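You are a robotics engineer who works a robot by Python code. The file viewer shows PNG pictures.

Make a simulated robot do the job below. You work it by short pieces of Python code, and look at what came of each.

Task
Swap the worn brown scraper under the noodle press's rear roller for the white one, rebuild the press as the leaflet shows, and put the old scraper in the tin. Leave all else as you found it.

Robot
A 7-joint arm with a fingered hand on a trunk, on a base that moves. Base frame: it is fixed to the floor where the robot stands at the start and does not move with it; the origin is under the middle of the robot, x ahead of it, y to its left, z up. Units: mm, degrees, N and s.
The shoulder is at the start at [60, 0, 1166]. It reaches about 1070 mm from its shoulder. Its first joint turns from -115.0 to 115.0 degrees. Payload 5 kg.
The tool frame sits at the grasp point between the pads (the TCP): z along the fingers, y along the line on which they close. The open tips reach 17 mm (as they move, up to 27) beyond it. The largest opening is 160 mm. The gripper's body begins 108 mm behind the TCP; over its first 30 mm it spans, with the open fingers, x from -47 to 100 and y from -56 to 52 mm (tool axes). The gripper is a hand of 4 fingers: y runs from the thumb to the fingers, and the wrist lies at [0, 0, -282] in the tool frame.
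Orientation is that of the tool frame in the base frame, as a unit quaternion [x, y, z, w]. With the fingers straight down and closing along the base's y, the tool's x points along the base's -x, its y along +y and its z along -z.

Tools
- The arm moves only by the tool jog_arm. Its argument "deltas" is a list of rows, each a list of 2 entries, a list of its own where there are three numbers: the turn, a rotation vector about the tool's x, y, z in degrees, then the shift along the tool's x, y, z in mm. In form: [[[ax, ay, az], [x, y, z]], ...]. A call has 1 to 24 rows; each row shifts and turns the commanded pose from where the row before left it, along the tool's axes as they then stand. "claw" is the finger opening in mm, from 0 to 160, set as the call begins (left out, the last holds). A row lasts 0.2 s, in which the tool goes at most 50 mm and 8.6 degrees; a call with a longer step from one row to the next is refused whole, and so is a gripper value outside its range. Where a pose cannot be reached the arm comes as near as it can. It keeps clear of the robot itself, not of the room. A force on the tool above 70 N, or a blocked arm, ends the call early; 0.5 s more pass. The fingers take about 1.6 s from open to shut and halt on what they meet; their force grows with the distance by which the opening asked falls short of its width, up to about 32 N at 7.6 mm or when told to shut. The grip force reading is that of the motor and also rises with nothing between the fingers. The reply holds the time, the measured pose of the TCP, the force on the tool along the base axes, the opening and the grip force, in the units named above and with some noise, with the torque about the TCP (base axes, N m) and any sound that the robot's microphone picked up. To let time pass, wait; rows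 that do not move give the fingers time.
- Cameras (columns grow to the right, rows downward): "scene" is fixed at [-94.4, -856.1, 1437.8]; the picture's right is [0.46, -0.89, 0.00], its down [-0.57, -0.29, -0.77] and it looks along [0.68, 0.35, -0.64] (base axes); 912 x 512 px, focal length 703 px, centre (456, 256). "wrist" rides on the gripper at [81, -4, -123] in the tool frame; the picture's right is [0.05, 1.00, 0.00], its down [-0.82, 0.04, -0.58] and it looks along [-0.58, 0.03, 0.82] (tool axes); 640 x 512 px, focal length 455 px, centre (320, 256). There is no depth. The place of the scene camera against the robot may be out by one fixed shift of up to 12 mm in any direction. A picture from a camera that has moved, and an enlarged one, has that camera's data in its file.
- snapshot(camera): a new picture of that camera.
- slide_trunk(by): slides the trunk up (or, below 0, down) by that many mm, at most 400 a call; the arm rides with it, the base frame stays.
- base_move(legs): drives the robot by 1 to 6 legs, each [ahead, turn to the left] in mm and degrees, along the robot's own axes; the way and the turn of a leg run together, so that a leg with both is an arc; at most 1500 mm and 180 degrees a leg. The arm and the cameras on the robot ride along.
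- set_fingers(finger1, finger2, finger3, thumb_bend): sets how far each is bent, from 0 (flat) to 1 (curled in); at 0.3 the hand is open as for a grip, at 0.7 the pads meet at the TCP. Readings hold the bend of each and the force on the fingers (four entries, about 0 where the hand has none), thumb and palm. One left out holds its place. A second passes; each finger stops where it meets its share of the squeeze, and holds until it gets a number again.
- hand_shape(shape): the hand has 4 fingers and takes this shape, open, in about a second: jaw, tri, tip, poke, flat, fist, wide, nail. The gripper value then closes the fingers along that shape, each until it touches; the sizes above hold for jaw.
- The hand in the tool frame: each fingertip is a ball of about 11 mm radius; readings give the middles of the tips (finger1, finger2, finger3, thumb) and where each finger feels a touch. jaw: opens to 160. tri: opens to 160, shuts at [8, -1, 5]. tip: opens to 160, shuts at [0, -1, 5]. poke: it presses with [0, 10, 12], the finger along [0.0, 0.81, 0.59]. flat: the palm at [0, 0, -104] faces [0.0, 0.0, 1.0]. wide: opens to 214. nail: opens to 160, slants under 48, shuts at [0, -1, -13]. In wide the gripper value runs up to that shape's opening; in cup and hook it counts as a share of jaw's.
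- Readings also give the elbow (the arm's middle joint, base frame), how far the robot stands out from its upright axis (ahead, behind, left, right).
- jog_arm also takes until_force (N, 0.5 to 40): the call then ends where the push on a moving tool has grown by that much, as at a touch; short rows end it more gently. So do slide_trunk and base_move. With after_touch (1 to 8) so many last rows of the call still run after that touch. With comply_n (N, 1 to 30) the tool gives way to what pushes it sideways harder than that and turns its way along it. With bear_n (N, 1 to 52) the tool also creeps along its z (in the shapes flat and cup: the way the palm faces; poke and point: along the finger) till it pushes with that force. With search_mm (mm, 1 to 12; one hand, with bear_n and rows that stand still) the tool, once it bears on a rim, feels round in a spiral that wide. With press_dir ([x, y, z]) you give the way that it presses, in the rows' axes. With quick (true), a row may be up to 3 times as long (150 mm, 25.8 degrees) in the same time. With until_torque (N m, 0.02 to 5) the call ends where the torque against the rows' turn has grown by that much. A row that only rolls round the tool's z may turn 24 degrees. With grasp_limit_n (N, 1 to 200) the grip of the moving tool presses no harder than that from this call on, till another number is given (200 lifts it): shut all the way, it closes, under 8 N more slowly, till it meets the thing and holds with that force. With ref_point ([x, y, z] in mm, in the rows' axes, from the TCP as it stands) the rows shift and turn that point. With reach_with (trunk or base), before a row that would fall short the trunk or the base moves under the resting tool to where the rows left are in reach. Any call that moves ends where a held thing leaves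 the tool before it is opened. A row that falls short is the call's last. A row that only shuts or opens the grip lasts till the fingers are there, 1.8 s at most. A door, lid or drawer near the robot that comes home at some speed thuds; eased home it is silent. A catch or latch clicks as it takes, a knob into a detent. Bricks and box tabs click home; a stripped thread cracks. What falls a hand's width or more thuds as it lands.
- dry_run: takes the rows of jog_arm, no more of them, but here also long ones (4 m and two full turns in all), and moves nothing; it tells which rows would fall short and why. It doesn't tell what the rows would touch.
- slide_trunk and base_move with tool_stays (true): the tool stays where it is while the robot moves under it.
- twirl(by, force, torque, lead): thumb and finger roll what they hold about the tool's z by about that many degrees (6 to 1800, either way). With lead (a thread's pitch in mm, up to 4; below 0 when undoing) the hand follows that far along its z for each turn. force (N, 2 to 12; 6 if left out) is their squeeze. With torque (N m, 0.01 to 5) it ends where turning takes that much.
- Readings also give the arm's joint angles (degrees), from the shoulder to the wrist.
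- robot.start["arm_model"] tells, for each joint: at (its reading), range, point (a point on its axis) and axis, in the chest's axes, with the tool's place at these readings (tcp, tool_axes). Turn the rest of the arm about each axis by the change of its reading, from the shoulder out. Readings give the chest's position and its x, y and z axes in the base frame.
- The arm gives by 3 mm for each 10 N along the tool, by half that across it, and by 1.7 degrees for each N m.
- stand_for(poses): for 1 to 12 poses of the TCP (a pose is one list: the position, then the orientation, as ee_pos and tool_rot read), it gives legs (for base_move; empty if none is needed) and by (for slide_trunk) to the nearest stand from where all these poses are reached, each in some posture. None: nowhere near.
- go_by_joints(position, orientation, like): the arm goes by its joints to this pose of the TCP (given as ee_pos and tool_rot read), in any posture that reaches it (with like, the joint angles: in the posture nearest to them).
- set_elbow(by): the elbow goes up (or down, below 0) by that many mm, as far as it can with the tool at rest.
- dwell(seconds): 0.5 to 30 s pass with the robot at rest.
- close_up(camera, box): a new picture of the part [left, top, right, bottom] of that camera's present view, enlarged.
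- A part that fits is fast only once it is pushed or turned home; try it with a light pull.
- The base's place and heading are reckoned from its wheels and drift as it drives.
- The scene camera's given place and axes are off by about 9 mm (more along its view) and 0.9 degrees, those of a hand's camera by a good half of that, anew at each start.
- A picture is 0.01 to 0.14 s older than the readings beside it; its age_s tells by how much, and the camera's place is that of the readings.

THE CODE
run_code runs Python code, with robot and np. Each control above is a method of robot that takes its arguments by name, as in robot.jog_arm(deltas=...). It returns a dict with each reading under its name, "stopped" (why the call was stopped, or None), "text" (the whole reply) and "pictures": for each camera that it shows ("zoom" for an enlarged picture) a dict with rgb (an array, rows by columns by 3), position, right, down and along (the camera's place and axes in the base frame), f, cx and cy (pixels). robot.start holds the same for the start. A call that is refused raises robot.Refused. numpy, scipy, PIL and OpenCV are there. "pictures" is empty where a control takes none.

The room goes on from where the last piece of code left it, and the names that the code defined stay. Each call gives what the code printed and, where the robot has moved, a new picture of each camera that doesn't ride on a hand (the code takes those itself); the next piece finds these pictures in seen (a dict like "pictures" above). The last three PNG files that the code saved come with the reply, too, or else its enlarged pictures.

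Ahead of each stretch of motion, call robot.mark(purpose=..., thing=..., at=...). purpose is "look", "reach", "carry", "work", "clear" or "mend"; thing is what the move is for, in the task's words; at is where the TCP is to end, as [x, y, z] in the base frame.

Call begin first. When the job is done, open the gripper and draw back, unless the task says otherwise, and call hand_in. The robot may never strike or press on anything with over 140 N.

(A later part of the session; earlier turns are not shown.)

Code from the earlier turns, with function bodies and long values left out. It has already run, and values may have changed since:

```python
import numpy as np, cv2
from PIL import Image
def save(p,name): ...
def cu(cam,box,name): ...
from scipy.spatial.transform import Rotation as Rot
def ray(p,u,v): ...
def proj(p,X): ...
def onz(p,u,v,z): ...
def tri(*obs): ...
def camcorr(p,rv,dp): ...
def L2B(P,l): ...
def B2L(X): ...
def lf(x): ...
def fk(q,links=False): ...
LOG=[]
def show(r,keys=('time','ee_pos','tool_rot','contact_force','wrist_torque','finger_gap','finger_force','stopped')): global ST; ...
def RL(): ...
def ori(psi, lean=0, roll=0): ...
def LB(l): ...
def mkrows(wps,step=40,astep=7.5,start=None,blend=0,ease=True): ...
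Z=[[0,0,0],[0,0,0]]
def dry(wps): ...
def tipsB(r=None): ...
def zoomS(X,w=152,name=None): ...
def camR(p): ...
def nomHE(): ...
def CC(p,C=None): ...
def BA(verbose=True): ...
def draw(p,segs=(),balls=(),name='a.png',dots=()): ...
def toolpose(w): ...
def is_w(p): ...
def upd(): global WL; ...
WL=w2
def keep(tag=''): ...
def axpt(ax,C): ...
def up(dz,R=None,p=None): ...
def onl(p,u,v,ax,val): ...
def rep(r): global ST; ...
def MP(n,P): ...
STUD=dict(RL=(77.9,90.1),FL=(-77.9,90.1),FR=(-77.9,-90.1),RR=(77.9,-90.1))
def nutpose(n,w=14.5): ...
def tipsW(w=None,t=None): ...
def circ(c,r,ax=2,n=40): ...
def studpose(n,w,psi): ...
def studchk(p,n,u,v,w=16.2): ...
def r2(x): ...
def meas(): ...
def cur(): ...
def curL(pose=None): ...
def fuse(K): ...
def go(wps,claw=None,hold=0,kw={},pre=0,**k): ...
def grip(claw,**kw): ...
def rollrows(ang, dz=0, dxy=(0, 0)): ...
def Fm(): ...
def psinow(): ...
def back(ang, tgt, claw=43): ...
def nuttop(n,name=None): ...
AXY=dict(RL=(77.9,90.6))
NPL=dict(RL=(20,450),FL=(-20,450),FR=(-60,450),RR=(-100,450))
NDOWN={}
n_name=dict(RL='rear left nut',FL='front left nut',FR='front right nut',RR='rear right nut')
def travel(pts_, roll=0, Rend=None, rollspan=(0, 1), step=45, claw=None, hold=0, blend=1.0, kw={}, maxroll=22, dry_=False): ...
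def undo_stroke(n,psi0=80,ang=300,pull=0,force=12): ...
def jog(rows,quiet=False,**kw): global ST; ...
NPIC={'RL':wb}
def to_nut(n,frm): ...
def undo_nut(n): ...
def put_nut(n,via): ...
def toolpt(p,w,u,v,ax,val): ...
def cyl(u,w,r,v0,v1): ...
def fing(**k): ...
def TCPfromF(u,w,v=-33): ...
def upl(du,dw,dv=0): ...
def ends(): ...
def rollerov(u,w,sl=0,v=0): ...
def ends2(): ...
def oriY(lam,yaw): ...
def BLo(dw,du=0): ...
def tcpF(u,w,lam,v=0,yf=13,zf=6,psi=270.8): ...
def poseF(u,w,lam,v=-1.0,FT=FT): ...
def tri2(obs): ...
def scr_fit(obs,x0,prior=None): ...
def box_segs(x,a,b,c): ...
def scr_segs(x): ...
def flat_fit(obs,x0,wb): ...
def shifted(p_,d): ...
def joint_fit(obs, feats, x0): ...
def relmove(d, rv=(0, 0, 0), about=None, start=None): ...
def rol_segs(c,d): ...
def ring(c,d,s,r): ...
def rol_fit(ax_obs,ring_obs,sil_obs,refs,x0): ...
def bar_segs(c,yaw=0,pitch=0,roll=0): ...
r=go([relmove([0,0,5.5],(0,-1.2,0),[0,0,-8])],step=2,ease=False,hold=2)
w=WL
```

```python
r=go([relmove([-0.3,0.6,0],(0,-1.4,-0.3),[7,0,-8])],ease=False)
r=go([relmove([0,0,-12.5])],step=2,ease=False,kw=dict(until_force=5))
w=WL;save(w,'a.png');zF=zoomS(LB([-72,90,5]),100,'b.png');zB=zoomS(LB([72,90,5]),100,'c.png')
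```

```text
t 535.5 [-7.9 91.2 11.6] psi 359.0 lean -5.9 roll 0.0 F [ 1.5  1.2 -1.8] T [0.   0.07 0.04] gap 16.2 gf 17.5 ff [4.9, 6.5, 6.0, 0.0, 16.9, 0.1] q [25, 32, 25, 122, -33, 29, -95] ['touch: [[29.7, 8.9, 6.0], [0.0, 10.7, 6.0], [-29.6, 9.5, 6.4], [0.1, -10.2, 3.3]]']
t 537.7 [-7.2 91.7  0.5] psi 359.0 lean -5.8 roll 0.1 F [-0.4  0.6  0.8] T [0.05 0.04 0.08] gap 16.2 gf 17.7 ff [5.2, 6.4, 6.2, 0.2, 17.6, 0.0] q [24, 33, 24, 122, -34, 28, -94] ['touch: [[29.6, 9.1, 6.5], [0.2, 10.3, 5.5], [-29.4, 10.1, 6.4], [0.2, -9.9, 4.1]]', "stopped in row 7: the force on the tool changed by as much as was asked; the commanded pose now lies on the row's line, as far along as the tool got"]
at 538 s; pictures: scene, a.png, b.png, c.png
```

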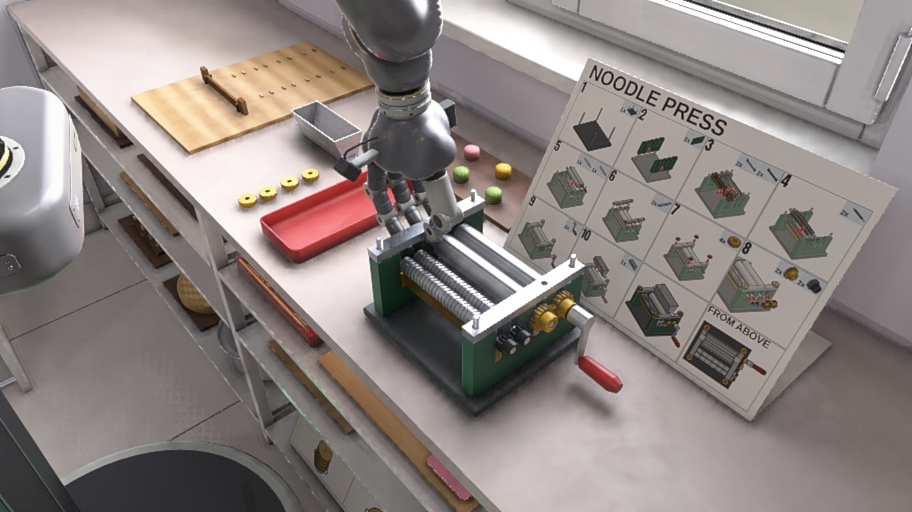

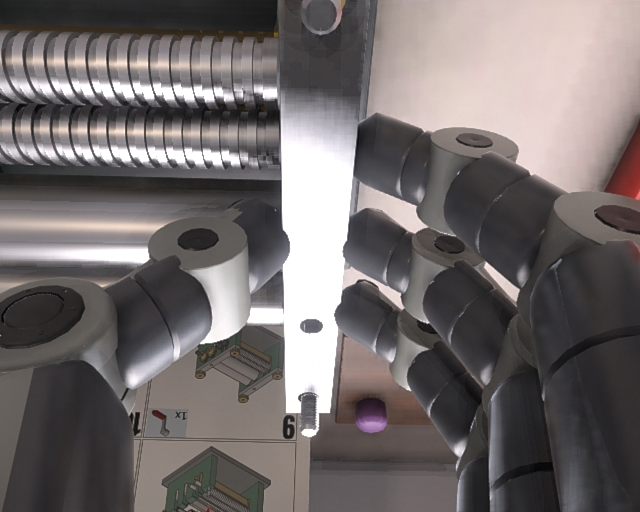

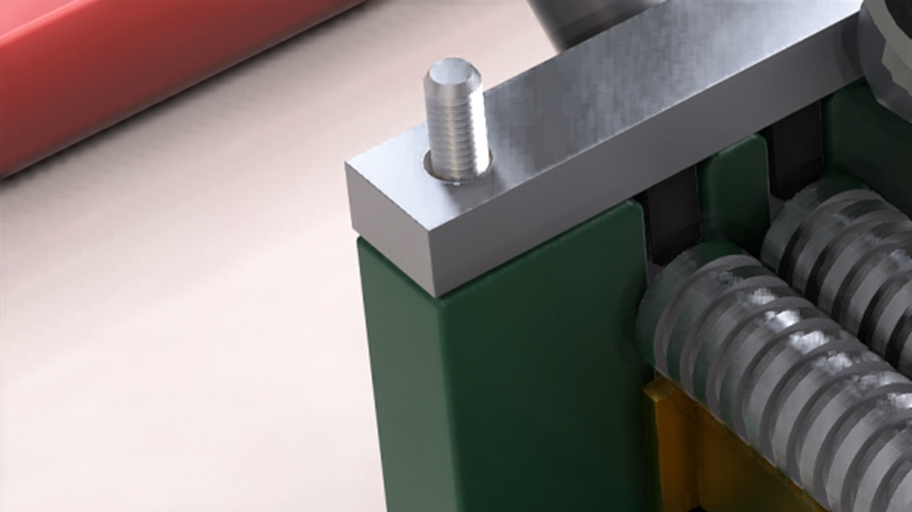

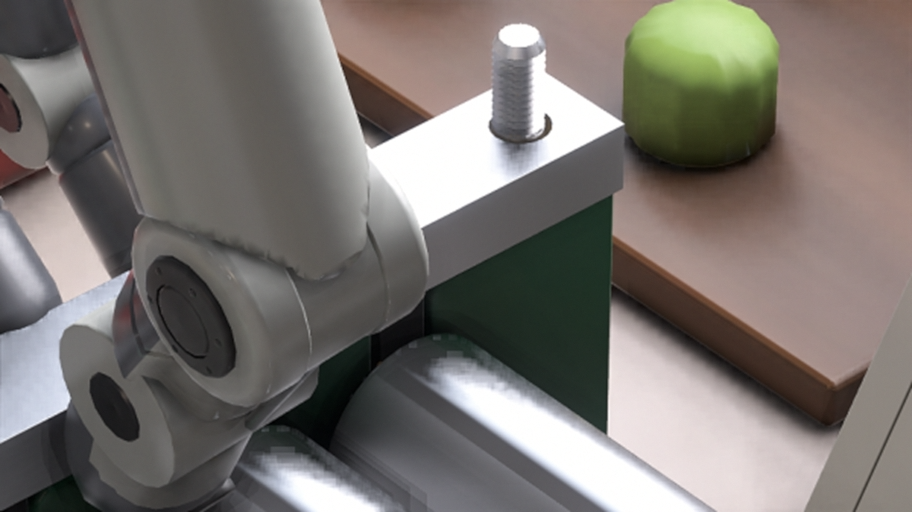

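```python
print(NPL,AXY,STUD)
for k,v_ in NDOWN.items(): print(k,curL(v_))
print(NPIC.keys())
Image.fromarray(np.vstack([np.hstack([np.asarray(NPIC[k]['rgb']) for k in list(NPIC)[:2]]),np.hstack([np.asarray(NPIC[k]['rgb']) for k in list(NPIC)[2:4]])]).astype(np.uint8)).save('a.png')
zN=zoomS(LB([-40,450,-115]),130,'b.png')
```

```text
{'RL': (20, 450), 'FL': (-20, 450), 'FR': (-60, 450), 'RR': (-100, 450)} {'RL': (77.9, 90.6), 'FL': (-78.0, 90.3), 'FR': (-77.9, -89.4), 'RR': (77.4, -89.8)} {'RL': (77.9, 90.1), 'FL': (-77.9, 90.1), 'FR': (-77.9, -90.1), 'RR': (77.9, -90.1)}
RL (array([  20.8,  449.9, -105.7]), 'psi 10.2 lean 0.2 roll 0.1')
FL (array([ -18.2,  450.6, -105.3]), 'psi 9.8 lean 0.1 roll -0.0')
FR (array([ -60.6,  448.6, -105.1]), 'psi 9.9 lean 0.1 roll 0.2')
RR (array([ -98.8,  450.5, -104.4]), 'psi 10.0 lean 0.2 roll -0.1')
dict_keys(['RL', 'FL', 'FR', 'RR'])
at 538 s; pictures: a.png, b.png
```

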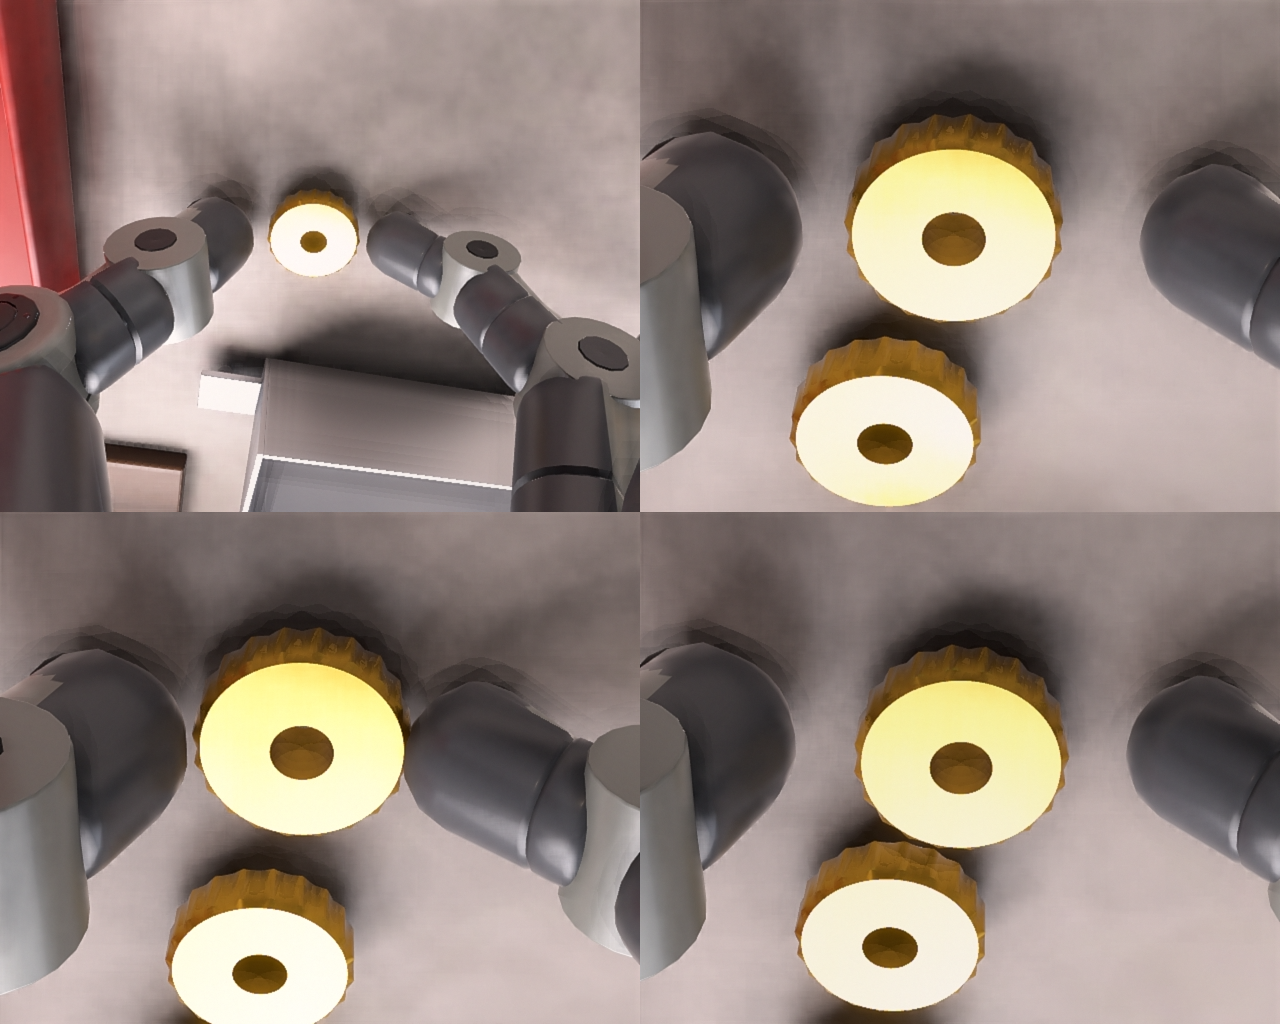

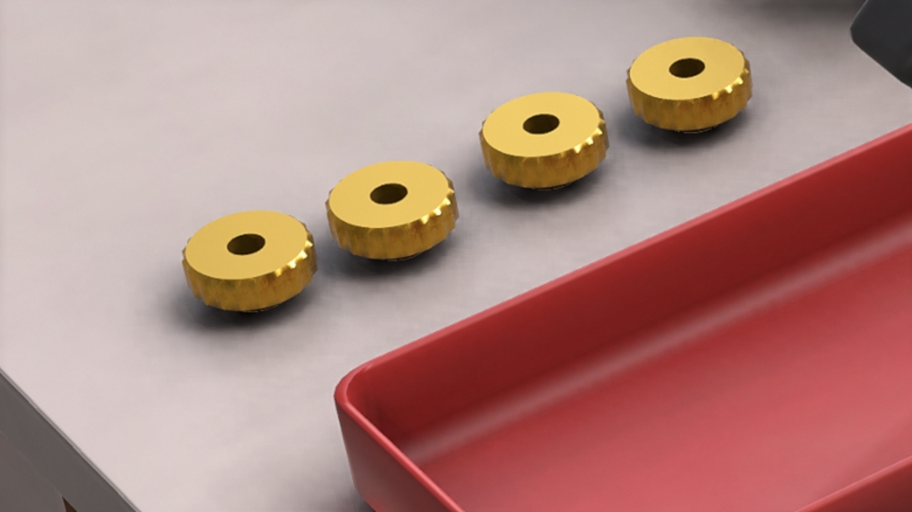

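```python
def psi_of(q):
    M=(RL().inv()*Rot.from_quat(q)).as_matrix();y=M[:,1];return np.degrees(np.arctan2(-y[0],y[1]))%360
for L in LOG:
    if 215<L['time']<345:
        print(L['time'],B2L(np.array(L['ee_pos'])).round(1),int(psi_of(L['tool_rot'])),L['shape'],L['finger_gap'],L['finger_force'],'F',RL().inv().apply(L['contact_force']).round(1),'Tz',L['wrist_torque'][2],'q7',L['joint angles'][6],(L['stopped'] or '')[:30],[l for l in L['text'].split('\n') if 'sound' in l or 'heard' in l])
```

```text
215.6 [-20.3 449.4 -99.7] 10 tip 25.2 5.8 F [0.3 0.3 0.4] Tz 0.0 q7 -52.4  []
217.1 [ -18.8  449.6 -104.6] 9 tip 25.0 7.6 F [0.3 0.5 1. ] Tz -0.04 q7 -51.6 stopped in row 5: the force on []
218.6 [ -18.9  449.8 -104.3] 9 tip 46.5 9.8 F [0.1 0.  0.6] Tz -0.01 q7 -51.6  []
223.3 [-78.6 -90.   35.3] 80 tip 44.7 0.1 F [-0.4  0.  -0.4] Tz -0.02 q7 104.8  []
224.3 [-79.2 -92.6  19.9] 80 tip 44.7 0.1 F [ 0.  -0.3 -0.1] Tz -0.01 q7 104.1  []
226.0 [-78.5 -92.4  21.2] 80 tip 24.0 22.2 F [-0.8 -0.4  1.2] Tz -0.02 q7 104.2  []
229.3 [-78.8 -91.3  22.9] 20 tip 24.8 5.9 F [-3.3  1.   3.4] Tz -0.02 q7 -140.0  []
231.2 [-78.8 -91.4  22.8] 20 tip 43.1 0.1 F [-0.  -0.2 -0.1] Tz 0.01 q7 -140.0  []
234.5 [-76.3 -89.7  18.8] 79 tip 43.2 0.2 F [0.1 0.  0.2] Tz -0.02 q7 103.2  []
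236.0 [-76.9 -89.8  18.5] 80 tip 26.4 14.1 F [0.  0.2 0.1] Tz 0.01 q7 102.9  []
239.4 [-77.6 -89.7  20.1] 20 tip 26.0 14.5 F [-2.7 -0.2 -0.7] Tz -0.04 q7 -139.5  []
240.8 [-76.5 -89.9  20.2] 20 tip 42.2 0.0 F [-0.2  0.5 -0.4] Tz -0.01 q7 -139.3  []
244.1 [-78.6 -88.7  19.6] 79 tip 42.6 0.1 F [-0.7  0.4  0.8] Tz -0.01 q7 104.2  []
245.8 [-78.8 -89.9  18.2] 80 tip 24.6 13.9 F [-1.4  1.   0.8] Tz 0.0 q7 104.1  []
249.2 [-79.  -88.7  19.9] 20 tip 24.0 14.4 F [ 0.9  0.1 -0.1] Tz -0.05 q7 -139.3  []
250.7 [-78.9 -88.8  19.8] 19 tip 42.9 0.2 F [ 0.5 -0.6 -0.9] Tz 0.0 q7 -139.1  []
254.0 [-79.3 -89.7  19.9] 79 tip 43.1 0.0 F [ 0.6  0.1 -0.5] Tz 0.04 q7 104.5  []
255.5 [-78.4 -91.2  19.7] 79 tip 24.5 13.9 F [-0.5  0.3 -0.2] Tz 0.0 q7 104.3  []
258.8 [-79.1 -91.8  21.1] 19 tip 23.5 14.2 F [-0.3  1.2  0.3] Tz -0.02 q7 -139.4  []
260.3 [-78.8 -92.1  21.2] 19 tip 43.7 0.1 F [ 0.2 -0.8  0.1] Tz 0.0 q7 -139.2  []
263.6 [-77.8 -90.9  21. ] 79 tip 43.8 0.0 F [-0.7 -0.3  0.2] Tz 0.0 q7 104.8  []
264.9 [-78.1 -91.2  20.8] 80 tip 26.6 13.7 F [ 0.1 -0.8 -0.1] Tz 0.01 q7 104.5  []
268.5 [-77.8 -90.9  22.2] 20 tip 24.8 14.0 F [-0.3 -0.1  0.6] Tz -0.02 q7 -139.6  []
270.1 [-77.  -90.1  39.6] 20 tip 24.8 13.9 F [ 0.  -0.1 -0.2] Tz 0.03 q7 -141.1  []
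273.8 [ -61.5  448.4 -101. ] 9 tip 24.8 14.0 F [ 0.9 -0.3 -0.9] Tz 0.02 q7 -41.3  []
275.2 [ -61.3  448.6 -104.3] 9 tip 24.8 14.5 F [ 0.3 -0.7  0.9] Tz 0.03 q7 -40.7 stopped in row 5: the force on []
276.7 [ -61.2  448.5 -104.3] 9 tip 40.0 0.1 F [ 0.1  0.5 -1.2] Tz 0.01 q7 -40.7  []
281.5 [ 77.9 -89.1  35.2] 80 tip 45.7 0.1 F [-0.8  0.2 -0.4] Tz 0.0 q7 118.3  []
282.5 [ 77.5 -88.3  20.3] 80 tip 45.7 0.0 F [-0.1  0.6  0. ] Tz 0.0 q7 118.3  []
284.2 [ 77.6 -88.2  20.6] 80 tip 24.8 22.4 F [-0.1  0.2  0.5] Tz -0.04 q7 118.4  []
287.7 [ 76.6 -87.   27. ] 20 tip 18.7 22.1 F [-3.7  3.8  8.7] Tz -0.05 q7 -139.9  []
289.6 [ 76.7 -87.   27.1] 21 tip 44.6 0.1 F [ 0.6  0.  -0.3] Tz 0.0 q7 -140.3  []
292.9 [ 78.3 -89.4  17.6] 80 tip 44.2 0.1 F [-0.2 -0.2 -0.4] Tz 0.01 q7 117.7  []
294.2 [ 78.2 -89.   17.4] 80 tip 27.2 14.2 F [-0.7  0.6 -0.2] Tz -0.02 q7 117.5  []
297.5 [ 77.5 -88.9  18.2] 20 tip 25.2 13.7 F [-1.4  2.7 -0.4] Tz -0.03 q7 -139.7  []
299.0 [ 77.7 -91.1  20. ] 19 tip 43.8 0.0 F [ 0.6  0.7 -0.3] Tz -0.01 q7 -139.4  []
302.3 [ 78.  -89.8  20.4] 79 tip 44.2 0.0 F [-0.9  0.5  0.6] Tz -0.01 q7 118.9  []
304.0 [ 78.9 -89.9  18.5] 79 tip 26.2 13.6 F [-1.6  1.   0.1] Tz 0.01 q7 118.5  []
307.3 [ 78.4 -89.   20.1] 20 tip 25.4 14.1 F [-2.8  3.1  0.4] Tz -0.03 q7 -139.9  []
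309.6 [ 78.5 -88.9  20. ] 20 tip 43.1 0.0 F [ 1.2 -0.  -0.4] Tz -0.02 q7 -140.2  []
312.9 [ 77.8 -90.3  19. ] 79 tip 43.2 0.0 F [0.2 0.1 0. ] Tz -0.01 q7 117.5  []
314.2 [ 77.  -91.2  17.5] 79 tip 25.3 13.8 F [-1.6  0.4 -0.5] Tz -0.05 q7 117.2  []
317.6 [ 76.1 -90.   19.7] 20 tip 24.4 13.5 F [-1.9  1.2 -3. ] Tz -0.01 q7 -140.3  []
319.1 [ 77.8 -90.8  19.7] 19 tip 43.9 0.0 F [ 0.3  0.6 -0.2] Tz 0.01 q7 -139.9  []
322.4 [ 77.9 -89.9  19.9] 79 tip 43.8 0.2 F [-0.2 -0.6  0.5] Tz -0.03 q7 117.3  []
323.9 [ 78.1 -90.1  19.4] 79 tip 24.0 13.9 F [ 1.5 -0.8  0.8] Tz -0.03 q7 117.1  []
327.4 [ 76.8 -91.5  22.2] 19 tip 23.7 6.4 F [ 0.   0.8 -0.1] Tz -0.03 q7 -139.7  []
329.0 [ 77.6 -91.4  38.5] 19 tip 23.7 6.3 F [-0.6 -0.3  0. ] Tz 0.01 q7 -140.7  []
332.9 [ -99.6  449.2 -101.6] 10 tip 23.8 6.3 F [ 0.8 -0.6 -0.4] Tz 0.03 q7 -34.6  []
334.2 [ -99.   450.2 -105. ] 10 tip 24.0 7.5 F [-0.3 -0.   1.2] Tz 0.0 q7 -34.0 stopped in row 4: the force on []
335.5 [ -99.   449.9 -104.4] 10 tip 45.1 0.1 F [ 0.1  0.3 -0.1] Tz -0.02 q7 -34.2  []
338.7 [-5.1 88.2 60.5] 359 tip 45.6 0.1 F [-0.2  0.9  0.4] Tz 0.02 q7 -102.0  []
342.5 [-4.9 91.5  1.1] 359 jaw 38.2 0.0 F [0.6 0.5 0. ] Tz 0.0 q7 -95.3  []
343.2 [-5.3 90.8  1.1] 359 jaw 21.5 0.1 F [-0.5  0.3  0.6] Tz 0.0 q7 -95.2  []
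344.0 [-5.3 91.   0.7] 359 jaw 16.3 18.0 F [0.2 1.5 0.2] Tz -0.01 q7 -95.2  []
at 538 s; pictures: none, as the robot has not moved
```

```python
for L in LOG:
    if 30<L['time']<215:
        print(L['time'],B2L(np.array(L['ee_pos'])).round(1),int(psi_of(L['tool_rot'])),L['shape'],L['finger_gap'],L['finger_force'],'F',RL().inv().apply(L['contact_force']).round(1),'Tz',L['wrist_torque'][2],'q7',L['joint angles'][6],(L['stopped'] or '')[:60],[l for l in L['text'].split('\n') if 'sound' in l or 'heard' in l or 'roll' in l], L.get("joints allow a turn about the tool's z of"))
print([j['range'] for j in robot.start['arm_model']['joints']] if isinstance(robot.start['arm_model'],dict) and 'joints' in robot.start['arm_model'] else robot.start['arm_model'])
```

```text
32.6 [77.7 88.8 89. ] 179 jaw 83.7 0.0 F [-0.1 -0.9 -0.4] Tz 0.04 q7 44.1  [] [220.0, -260.0]
35.6 [77.4 89.1 16.9] 179 tip 49.6 0.0 F [ 0.4  0.7 -0.2] Tz -0.02 q7 44.2  [] [190.0, -260.0]
36.3 [76.8 90.3 11.8] 180 tip 45.9 0.1 F [ 0.2 -0.2 -0.7] Tz -0.01 q7 44.0  [] [190.0, -260.0]
117.3 [76.9 90.2 18.6] 149 tip 47.6 0.0 F [ 1.  -0.8  0.1] Tz -0.01 q7 69.4  [] [160.0, -290.0]
118.1 [77.2 90.9 19.2] 149 tip 29.5 0.0 F [ 0.4  0.4 -0.6] Tz 0.01 q7 69.4  [] [160.0, -290.0]
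118.9 [77.1 90.8 18.8] 149 tip 24.4 14.3 F [ 0.1 -0.8  0.2] Tz -0.03 q7 69.5  [] [160.0, -290.0]
122.3 [76.7 91.2 20.4] 15 tip 23.9 13.5 F [-0.6  0.3 -2.2] Tz -0.01 q7 -115.9  [] [360.0, -70.0]
123.9 [77.4 90.4 21.9] 15 tip 41.3 0.1 F [-0.2  0.1  1.2] Tz 0.02 q7 -116.0  [] [360.0, -70.0]
127.8 [76.9 90.6 21.3] 30 tip 41.7 0.1 F [-0.2 -0.1 -0.8] Tz 0.01 q7 163.6  [] [40.0, -360.0]
129.3 [76.7 90.7 22.4] 30 tip 24.4 11.8 F [-1.7  0.7  0. ] Tz 0.04 q7 163.8  [] [40.0, -360.0]
133.4 [76.1 90.4 23.1] 30 tip 23.2 12.1 F [2.3 1.3 2.5] Tz -0.03 q7 -130.2  [] [360.0, -50.0]
135.5 [76.4 90.9 21.8] 29 tip 43.7 0.1 F [ 0.4 -0.2 -0.6] Tz -0.01 q7 -129.9  [] [360.0, -50.0]
138.9 [76.6 92.3 18.5] 79 tip 44.2 0.1 F [0.3 0.5 0.3] Tz 0.01 q7 123.0  [] [90.0, -360.0]
140.6 [76.7 91.9 18. ] 80 tip 25.7 11.6 F [1.1 0.5 0.1] Tz 0.01 q7 122.6  [] [90.0, -360.0]
144.1 [78.3 91.  18.9] 20 tip 25.4 12.2 F [ 2.2  3.2 -0.9] Tz -0.03 q7 -121.6  [] [360.0, -60.0]
145.6 [76.2 90.7 20.1] 20 tip 43.7 0.1 F [-0.   0.3  0.3] Tz -0.01 q7 -121.3  [] [360.0, -60.0]
148.9 [79.1 89.6 19.8] 79 tip 43.6 0.0 F [ 0.3  0.5 -0.3] Tz -0.01 q7 123.3  [] [90.0, -360.0]
150.6 [77.2 89.5 18.9] 79 tip 24.8 9.3 F [-1.7  0.   0.4] Tz -0.01 q7 123.1  [] [90.0, -360.0]
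154.1 [78.  89.9 22.2] 20 tip 23.2 11.6 F [-2.4  2.9 -1.4] Tz -0.02 q7 -121.9  [] [360.0, -60.0]
155.7 [77.4 90.4 38.3] 20 tip 23.1 11.5 F [-0.3 -0.5 -0.6] Tz 0.01 q7 -122.6  [] [360.0, -60.0]
158.6 [ 18.9 449.8 -99.9] 10 tip 22.5 12.2 F [-1.6  0.1 -0.7] Tz 0.02 q7 -61.5  [] [320.0, -130.0]
159.9 [  20.3  450.1 -106. ] 10 tip 22.6 12.0 F [-0.1  0.4  0.4] Tz 0.02 q7 -61.2 stopped in row 4: the force on the tool changed by as much a [] [320.0, -130.0]
161.4 [  20.3  450.1 -106.3] 10 tip 39.6 0.0 F [-0.7  0.9  0.2] Tz 0.02 q7 -61.2  [] [320.0, -130.0]
165.9 [-80.8  89.2  35.1] 79 tip 45.8 0.1 F [ 0.2 -0.1 -1. ] Tz -0.02 q7 122.0  [] [110.0, -360.0]
166.9 [-76.2  90.3  18.9] 79 tip 45.8 0.1 F [ 1.1  0.  -0.3] Tz 0.04 q7 120.5  [] [110.0, -360.0]
168.6 [-77.7  90.   18.4] 79 tip 22.9 22.2 F [-1.8  0.2  0.2] Tz -0.03 q7 120.5  [] [110.0, -360.0]
171.9 [-78.2  91.5  20.7] 20 tip 22.9 22.2 F [-1.9 -0.7 -0.6] Tz -0.03 q7 -116.4  [] [360.0, -70.0]
173.4 [-77.6  89.6  20.3] 19 tip 43.8 0.0 F [-0.   0.6  0.2] Tz -0.01 q7 -116.6  [] [360.0, -70.0]
176.7 [-77.7  91.   20.2] 79 tip 43.8 0.1 F [-0.5 -0.1  0.5] Tz -0.01 q7 120.3  [] [110.0, -360.0]
178.4 [-78.3  89.9  20. ] 80 tip 27.2 12.2 F [-0.3 -0.5 -0.4] Tz 0.03 q7 120.0  [] [110.0, -360.0]
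181.8 [-78.5  90.2  21.4] 20 tip 26.8 11.8 F [-0.5  0.3 -0.4] Tz -0.03 q7 -116.9  [] [360.0, -70.0]
183.3 [-78.4  90.2  21.6] 20 tip 42.1 0.1 F [0.8 0.4 0.1] Tz -0.01 q7 -117.0  [] [360.0, -70.0]
186.6 [-79.4  90.2  20.6] 79 tip 42.1 0.2 F [-0.4 -0.5  0.3] Tz -0.01 q7 120.1  [] [110.0, -360.0]
188.1 [-78.1  91.   20.6] 80 tip 23.5 11.7 F [1.1 0.6 0.4] Tz -0.03 q7 119.8  [] [110.0, -360.0]
191.5 [-78.6  89.6  21.6] 19 tip 23.2 11.8 F [-1.1  0.4  0.1] Tz 0.03 q7 -116.7  [] [360.0, -70.0]
193.0 [-78.6  89.7  21.7] 19 tip 42.5 0.0 F [-0.6  0.8  0.1] Tz -0.02 q7 -116.6  [] [360.0, -70.0]
196.3 [-77.7  88.9  17.6] 79 tip 42.5 0.1 F [-0.5 -0.2  1. ] Tz 0.07 q7 119.6  [] [110.0, -360.0]
198.0 [-78.2  89.2  17.4] 79 tip 25.6 12.1 F [-1.   0.  -0.3] Tz -0.04 q7 119.5  [] [110.0, -360.0]
201.4 [-79.1  90.9  19.5] 20 tip 24.3 11.9 F [-1.2  1.1 -0.9] Tz -0.03 q7 -116.8  [] [360.0, -70.0]
202.9 [-78.8  90.8  21.6] 19 tip 42.7 0.1 F [ 0.  -0.1  0.2] Tz -0.01 q7 -116.6  [] [360.0, -70.0]
206.2 [-78.3  90.4  22. ] 79 tip 42.2 0.1 F [0.3 0.2 0. ] Tz -0.01 q7 120.1  [] [110.0, -360.0]
207.7 [-79.1  90.6  21.2] 80 tip 25.7 12.2 F [-0.8  0.   0.2] Tz 0.0 q7 119.7  [] [110.0, -360.0]
211.1 [-78.9  90.5  21. ] 20 tip 24.4 12.6 F [-1.7  2.5 -0.3] Tz 0.02 q7 -117.3  [] [360.0, -70.0]
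212.7 [-78.3  89.7  39.2] 20 tip 24.1 5.8 F [ 0.7  0.4 -1. ] Tz -0.02 q7 -119.6  [] [360.0, -70.0]
{'at': [4.19, 35.72, -78.58, 120.65, 22.66, 69.43, 146.05], 'range': [[-112.0, 112.0], [-18.0, 155.0], [-147.0, 147.0], [2.0, 147.0], [-164.0, 164.0], [-164.0, 164.0], [-172.0, 172.0]], 'point': [[60.0, 0.1, -99.9], [60.0, 0.1, 0.1], [127.5, -4.9, 94.3], [288.7, -55.5, 309.6], [282.5, -181.3, 270.4], [223.6, -403.0, 133.1], [223.6, -403.0, 63.1]], 'axis': [[0.0, -0.0001, -1.0], [0.0731, 0.9973, -0.0001], [0.5822, -0.0426, 0.8119], [0.8082, 0.1392, -0.5722], [-0.2205, -0.8294, -0.5133], [0.7177, -0.4841, -0.5006], [-0.0007, -0.0002, -1.0]], 'slides': [False, False, False, False, False, False, False], 'tcp': [223.4, -403.1, -148.6], 'tool_axes': [[-1.0, 0.0005, 0.0007], [0.0005, 1.0, -0.0002], [-0.0007, -0.0002, -1.0]]}
at 538 s; pictures: none, as the robot has not moved
```

```python
NS={k:onl(zN,*uv,2,-110).round(1) for k,uv in dict(RR=(245,244),FR=(388,194),FL=(541,124),RL=(686,68)).items()};print(NS)
NW={'RL':onl(NPIC['RL'],313.5,241.5,2,-110),'FL':onl(NPIC['FL'],313.5,239,2,-110),'FR':onl(NPIC['FR'],301.5,240.5,2,-110),'RR':onl(NPIC['RR'],321,255.5,2,-110)};print({k:v_.round(1) for k,v_ in NW.items()})
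robot.mark(purpose='clear',thing='left bar',at=LB([-7,91,50]).round(1).tolist())
r=jog([[[0,0,0],[0,0,-0.2]]]*2,claw=34,quiet=True)
r=go([upl(0,16)+(12,),(LB([-10,110,55]),ori(362),28)],ease=False)
r=robot.hand_shape(shape='tip');rep(r)
def to_pick(k,claw=44,via=None):
    u,v=NW[k][:2]
    robot.mark(purpose='reach',thing='nut',at=LB([u,v,-105]).round(1).tolist())
    b=(370-psinow())%360
    if b>350: b-=360
    pts=(via or [])+[(u,v-25,45,55),(u,v,-30,45),(u,v,-84,25)]
    r=travel(pts,roll=b,rollspan=(0 if not via else 1,len(pts)-1),Rend=ori(10),claw=claw,hold=2,kw=dict(quick=True))
    return cu('wrist',[180,110,450,326],'a.png')
pc=to_pick('RL')
draw(pc,[circ([*NW['RL'][:2],-110],13.6),circ([*NW['RL'][:2],-110],4.2)],name='a.png')
zs=zoomS(LB([0,90,-5]),230,'b.png')
```

```text
{'RR': array([ -95.3,  453.6, -110. ]), 'FR': array([ -60. ,  449.6, -110. ]), 'FL': array([ -17.5,  451.4, -110. ]), 'RL': array([  21.8,  449.3, -110. ])}
{'RL': array([  22. ,  448.9, -110. ]), 'FL': array([ -17.1,  449.9, -110. ]), 'FR': array([ -59. ,  445.6, -110. ]), 'RR': array([ -93. ,  450.8, -110. ])}
t 540.4 [-10.6 109.1  54. ] psi 1.9 lean -0.4 roll -0.1 F [0.1 0.5 0.2] T [ 0.01  0.04 -0.03] gap 33.1 gf 0.1 ff [0.0, 0.1, 0.0, 0.0, 0.0, 0.0] q [25, 28, 29, 119, -33, 44, -102] []
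t 541.3 [-10.6 109.   53.7] psi 2.0 lean -0.3 roll 0.0 F [0.  0.7 0.1] T [-0.01 -0.    0.01] gap 159.1 gf 0.1 ff [0.0, 0.0, 0.0, 0.0, 0.0, 0.1] q [25, 28, 29, 119, -33, 44, -102] []
t 544.3 [ 20.9 449.3 -84. ] psi 9.8 lean -0.2 roll -0.1 Fm [-0.   0.1 -0. ] T [ 0.01  0.   -0.02] gap 44.3 gf 0.1 ff [0.1, 0.0, 0.0, 0.0, 0.1, 0.0] q [-22, 50, 23, 107, -45, 35, -57] []
at 544 s; pictures: scene, a.png, b.png
```

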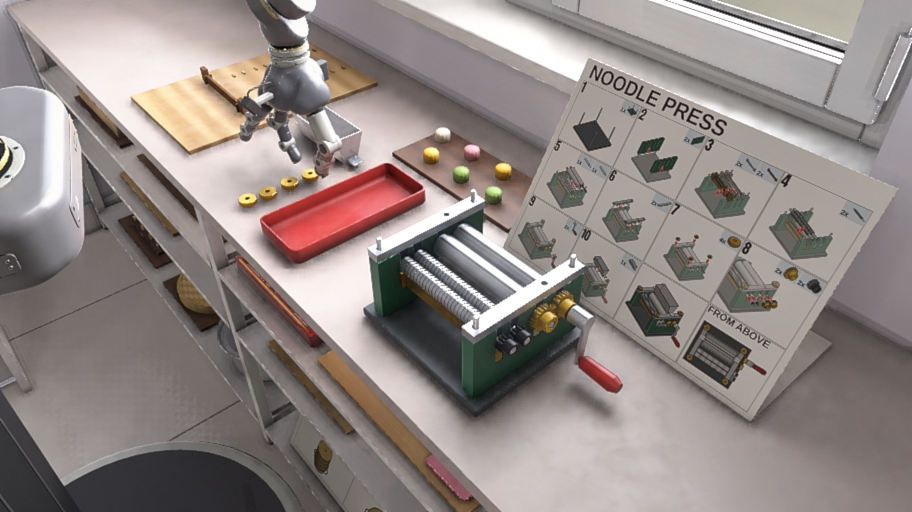

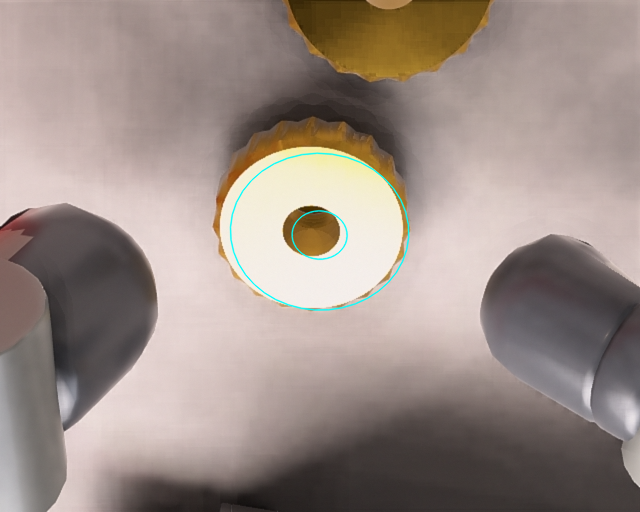

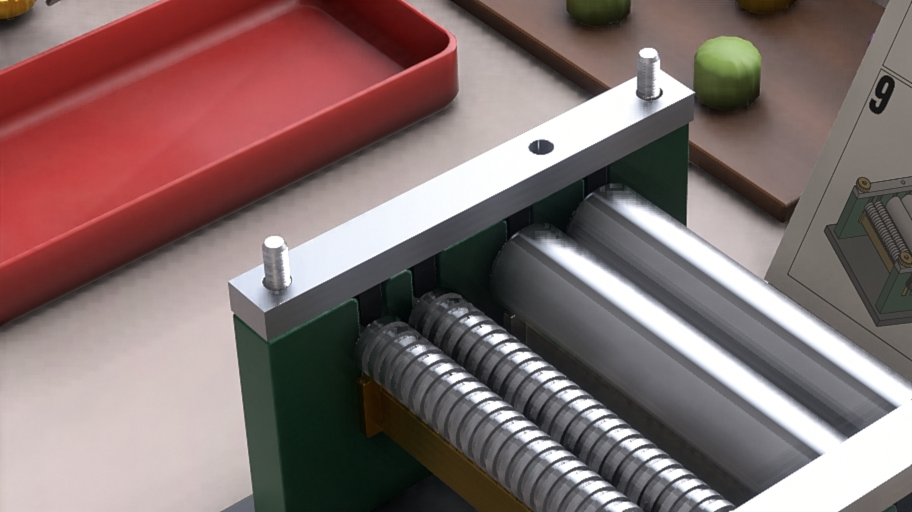

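```python
def find_hole(p_,guess,rad=45):
    im=np.asarray(p_['rgb']).astype(float);g=im.sum(2)/3;x0,y0=int(guess[0]),int(guess[1])
    yy,xx=np.mgrid[:g.shape[0],:g.shape[1]];m=(xx-x0)**2+(yy-y0)**2<rad**2
    hi=np.percentile(g[m],80);lo=np.percentile(g[m],8);d=((g<(hi*0.6+lo*0.4))&m).astype(np.uint8)
    n,lab,st,cen=cv2.connectedComponentsWithStats(d);i=1+np.argmax(st[1:,4]);return cen[i],st[i,4]
def pick_nut(pc,k,force=12):
    c,a=find_hole(pc,proj(CC(pc),LB([*NW[k][:2],-110])));X=onl(pc,c[0],c[1],2,-110)
    T=B2L(meas()[0]);yv=RL().inv().apply(cur()[1].apply([0,1,0]));d=X+1.3*yv-T;print('hole px',c.round(1),a,'nut',X.round(1),'shift',d[:2].round(1))
    go([relmove([d[0],d[1],-100-T[2]])],step=9,ease=False)
    r=go([relmove([0,0,-7.5])],step=2.5,ease=False,kw=dict(until_force=1.8))
    r=grip(0,grasp_limit_n=force)
    if r['finger forces'][4]<5: r=jog([Z,Z],claw=0)
    print(r['fingertips'][1],r['fingertips'][3],r.get('touch'))
    return cu('wrist',[180,140,450,356],'a.png')
pg=pick_nut(pc,'RL')
```

```text
hole px [310.9 230.5] 2280 nut [  21.5  447.6 -110. ] shift [ 0.4 -0.5]
t 545.2 [ 22.1 447.7 -99.7] psi 9.9 lean -0.1 roll 0.0 F [0.3 0.4 0.5] T [0.01 0.03 0.03] gap 44.3 gf 0.0 ff [0.0, 0.1, 0.0, 0.0, 0.0, 0.1] q [-22, 52, 22, 106, -45, 34, -56] []
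t 546.4 [  22.9  449.3 -104.4] psi 9.9 lean -0.1 roll 0.0 F [-0.2  0.6  0.3] T [0.07 0.09 0.05] gap 44.3 gf 0.1 ff [0.0, 0.9, 0.0, 0.1, 0.0, 0.1] q [-23, 52, 21, 106, -46, 33, -56] ['touch: [-, [1.4, 31.2, 19.1], -, -]', "stopped in row 3: the force on the tool changed by as much as was asked; the commanded pose now lies on the row's line, as far along as the tool got"]
t 548.1 [  23.   449.2 -104.8] psi 9.9 lean -0.1 roll -0.1 Fm [-0.   0.1  0.5] T [-0.01 -0.    0.  ] gap 24.7 gf 12.2 ff [0.0, 10.2, 0.0, 0.0, 10.2, 0.0] q [-23, 52, 21, 106, -46, 33, -56] ['touch: [-, [-0.4, 12.1, 6.0], -, [0.1, -16.2, 4.0]]']
[-0.2, 19.9, 5.7] [0.1, -24.5, 2.7] [None, [-0.4, 12.1, 6.0], None, [0.1, -16.2, 4.0]]
at 548 s; pictures: scene, a.png
```

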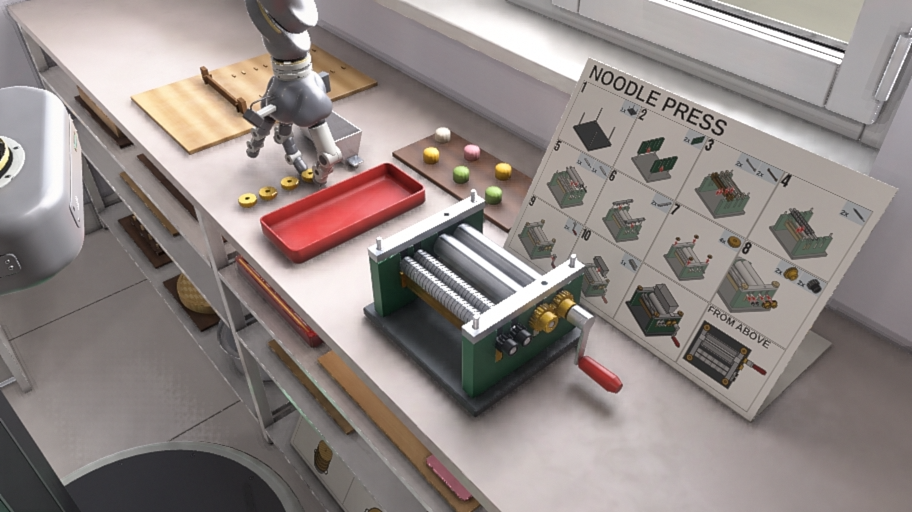

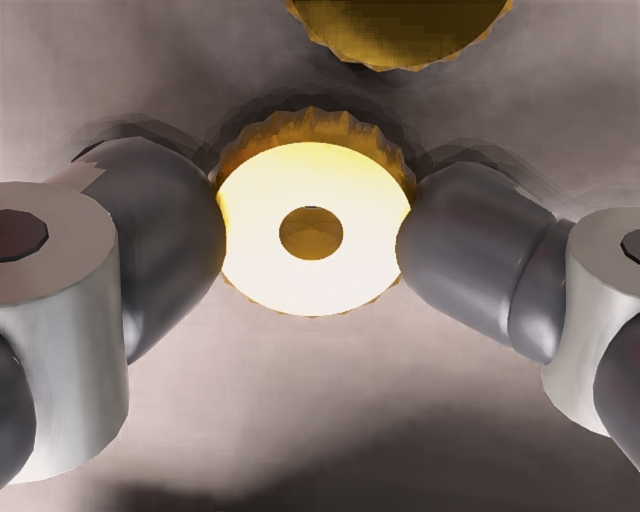

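```python
def carry_nut(n):
    su,sv=STUD[n];p=B2L(cur()[0]);R=ori(20);off=RL().inv().apply(R.apply([0,2,0]))
    robot.mark(purpose='carry',thing=n_name[n],at=LB([su,sv,24]).round(1).tolist())
    a,b=su+off[0],sv+off[1]
    pts=[(p[0],p[1],-60,25),(p[0]*0.8+a*0.2,p[1]-70,45,55),(a,b+50,70,70),(a,b,60,30)]
    r=travel(pts,roll=10,rollspan=(1,3),Rend=R,hold=3,kw=dict(quick=True))
    return cu('wrist',[200,110,425,290],'a.png')
pc=carry_nut('RL')
draw(pc,[circ([*STUD['RL'],16.2],2.6),circ([*STUD['RL'],0],4.75)],name='a.png')
zs=zoomS(LB([*STUD['RL'],32]),130,'b.png')
```

```text
t 551.0 [79.6 91.6 59.6] psi 20.1 lean -0.0 roll -0.2 Fm [ 0.1 -0.3 -0.4] T [-0.03  0.01  0.  ] gap 23.9 gf 11.3 ff [0.0, 10.4, 0.0, 0.1, 10.3, 0.0] q [22, 39, 31, 101, -41, 56, -122] ['touch: [-, [0.1, 12.6, 5.8], -, [0.5, -14.8, 5.1]]']
at 551 s; pictures: scene, a.png, b.png
```

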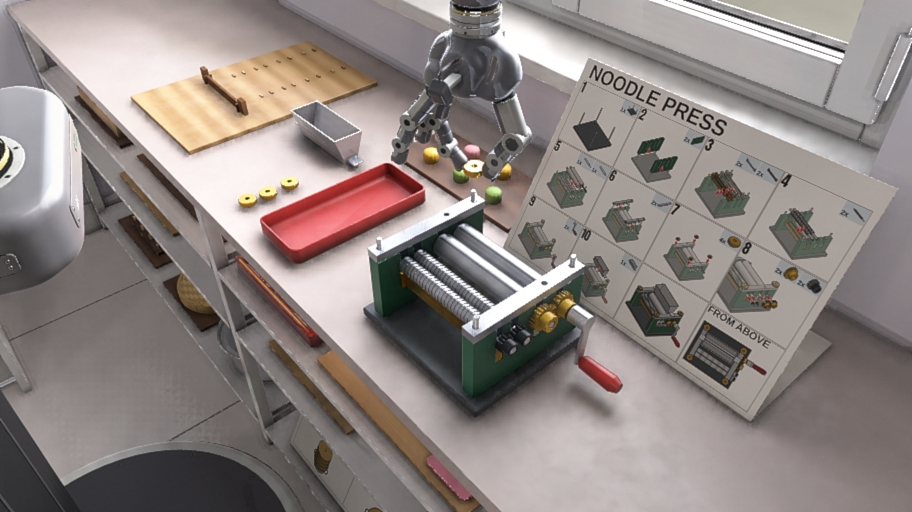

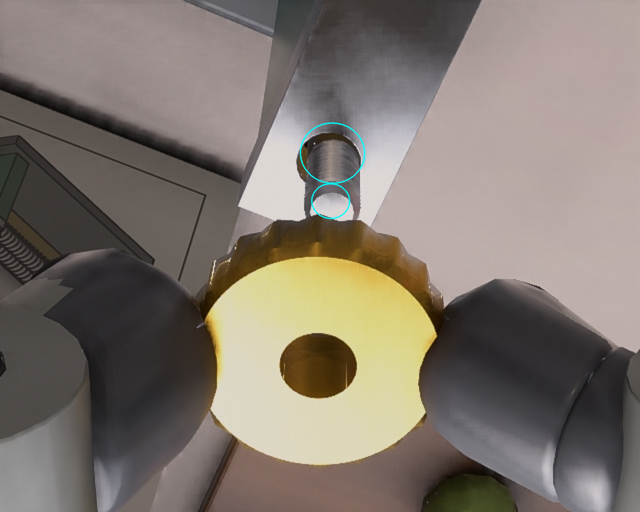

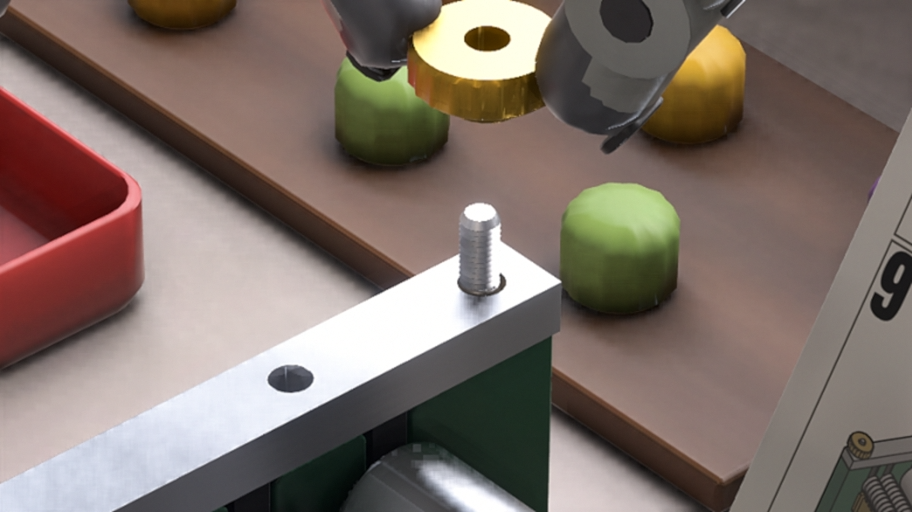

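```python
def nut_off(n,pc,w_nut,w_stud,zs,s_nut,s_stud):
    S=np.r_[STUD[n],16.2]
    ds=onl(zs,*s_stud,2,16.2)-S;dw=onl(pc,*w_stud,2,16.2)-S
    X,res=tri2([(shifted(pc,-dw),*w_nut),(shifted(zs,-ds),*s_nut)])
    T=B2L(meas()[0]);h=T[2]-4.6
    print('stud err scene',ds[:2].round(1),'wrist',dw[:2].round(1),'| tri',(X-S*[1,1,0]).round(1),res,'| h',round(h,1),'wrist only',(onl(pc,*w_nut,2,h)-dw-S)[:2].round(1),'scene only',(onl(zs,*s_nut,2,h)-ds-S)[:2].round(1),'| TCP',T.round(1))
    return X-S*[1,1,0]
X=nut_off('RL',pc,(318,366),(332,211),zs,(487,38),(480,211))
```

```text
stud err scene [-0.1 -0.1] wrist [1.3 0.8] | tri [ 0.7 -0.8 55.5] [0.04, 0.04] | h 55.0 wrist only [ 0.9 -0.7] scene only [ 1.2 -0.2] | TCP [79.6 91.6 59.6]
at 551 s; pictures: none, as the robot has not moved
```

```python
def seat_nut(n,X):
    go([relmove([-X[0],-X[1],33.5-X[2]])],step=8,ease=False)
    z1=zoomS(LB([*STUD[n],20]),110);draw(z1,[circ([*STUD[n],33.5],4.2),circ([*STUD[n],33.5],14.2)],name='a.png')
    r=go([relmove([0,0,-18])],step=2.25,ease=False,kw=dict(until_force=2.0))
    z2=zoomS(LB([*STUD[n],15]),110);h=B2L(meas()[0])[2]-4.2;draw(z2,[circ([*STUD[n],h],4.2),circ([*STUD[n],h],14.2)],name='b.png');print('h',h)
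    return r,cu('wrist',[200,140,425,320],'c.png')
r,pc=seat_nut('RL',X)
```

```text
t 552.0 [77.  89.7 37.9] psi 20.1 lean 0.1 roll -0.3 F [ 0.1  0.4 -1.1] T [-0.   -0.07  0.01] gap 23.9 gf 12.0 ff [0.0, 10.3, 0.0, 0.0, 10.3, 0.1] q [22, 40, 30, 101, -41, 53, -120] ['touch: [-, [0.1, 13.2, 6.8], -, [-0.5, -14.9, 5.4]]']
t 553.2 [76.6 91.9 34. ] psi 20.0 lean -0.0 roll -0.2 F [0.7 0.1 0.1] T [ 0.01  0.02 -0.03] gap 23.9 gf 12.3 ff [0.1, 10.6, 0.0, 0.1, 10.4, 0.1] q [22, 41, 30, 102, -41, 52, -119] ['touch: [-, [0.2, 13.1, 6.1], -, [-0.2, -15.0, 3.8]]', "stopped in row 4: the force on the tool changed by as much as was asked; the commanded pose now lies on the row's line, as far along as the tool got"]
h 29.83691270301988
at 553 s; pictures: scene, a.png, b.png, c.png
```

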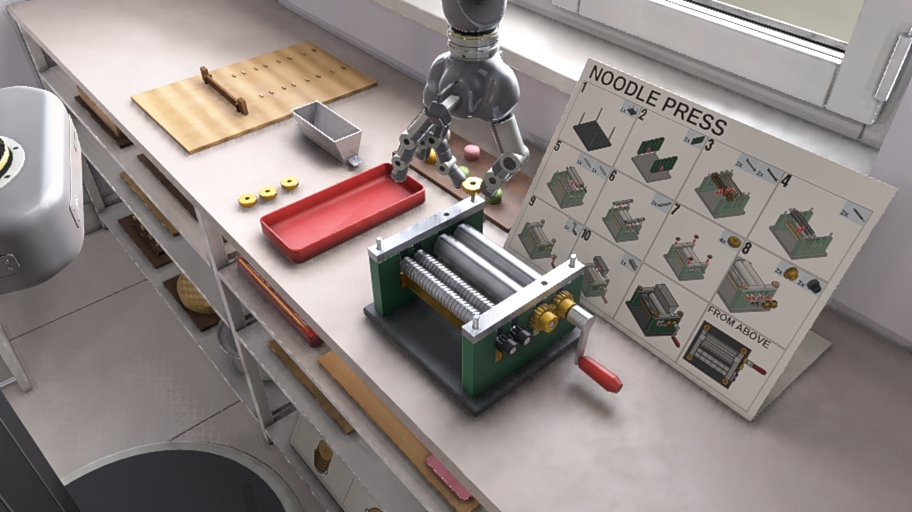

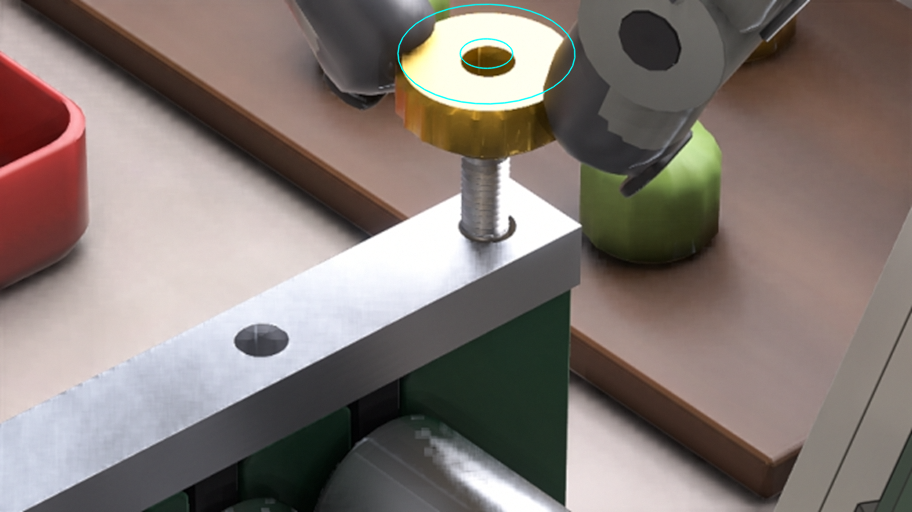

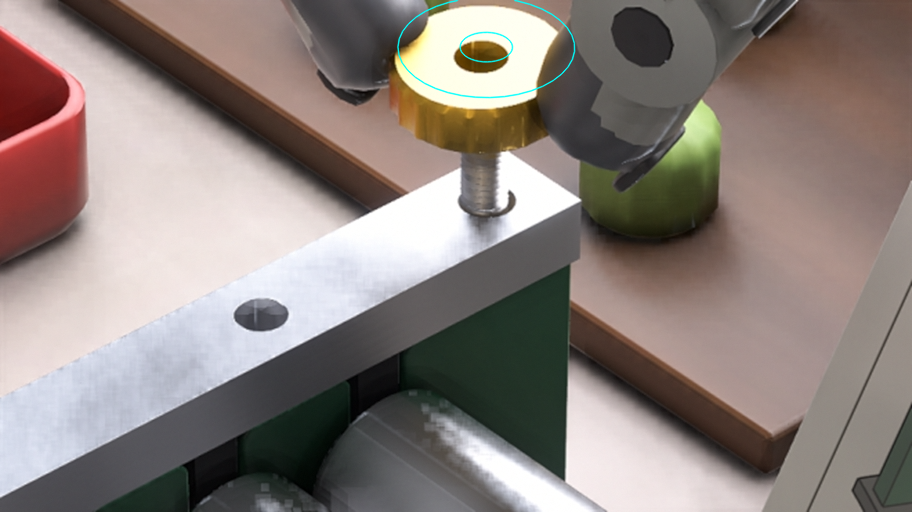

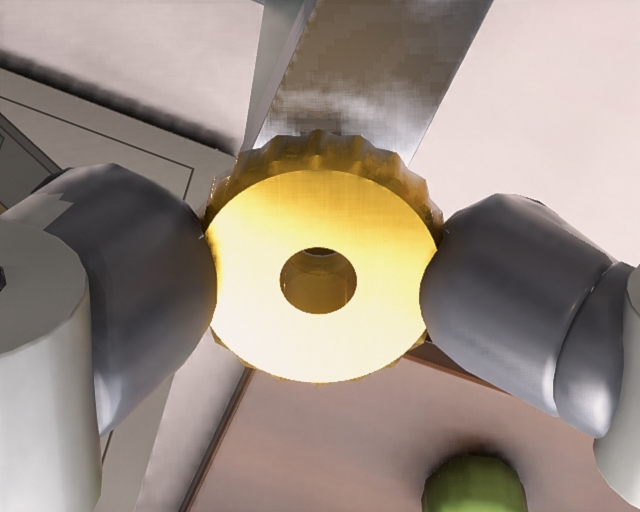

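```python
r=go([relmove([1.4,-0.2,0]),relmove([1.4,-0.2,-14])],step=2.0,ease=False,kw=dict(until_force=2.5))
n='RL';z2=zoomS(LB([*STUD[n],15]),110);h=B2L(meas()[0])[2]-4.5;draw(z2,[circ([*STUD[n],h],4.2),circ([*STUD[n],h],14.2)],name='b.png');print('h',h)
pc=cu('wrist',[200,140,425,320],'c.png')
```

```text
t 554.5 [76.5 91.9 32.5] psi 20.1 lean 0.0 roll -0.3 F [-0.4  0.   0.8] T [0.01 0.02 0.02] gap 24.0 gf 11.7 ff [0.1, 10.7, 0.0, 0.0, 10.8, 0.0] q [22, 41, 30, 102, -41, 52, -119] ['touch: [-, [0.1, 13.4, 6.0], -, [-0.1, -15.5, 3.6]]', "stopped in row 4: the force on the tool changed by as much as was asked; the commanded pose now lies on the row's line, as far along as the tool got"]
h 27.99262679051685
at 554 s; pictures: scene, b.png, c.png
```

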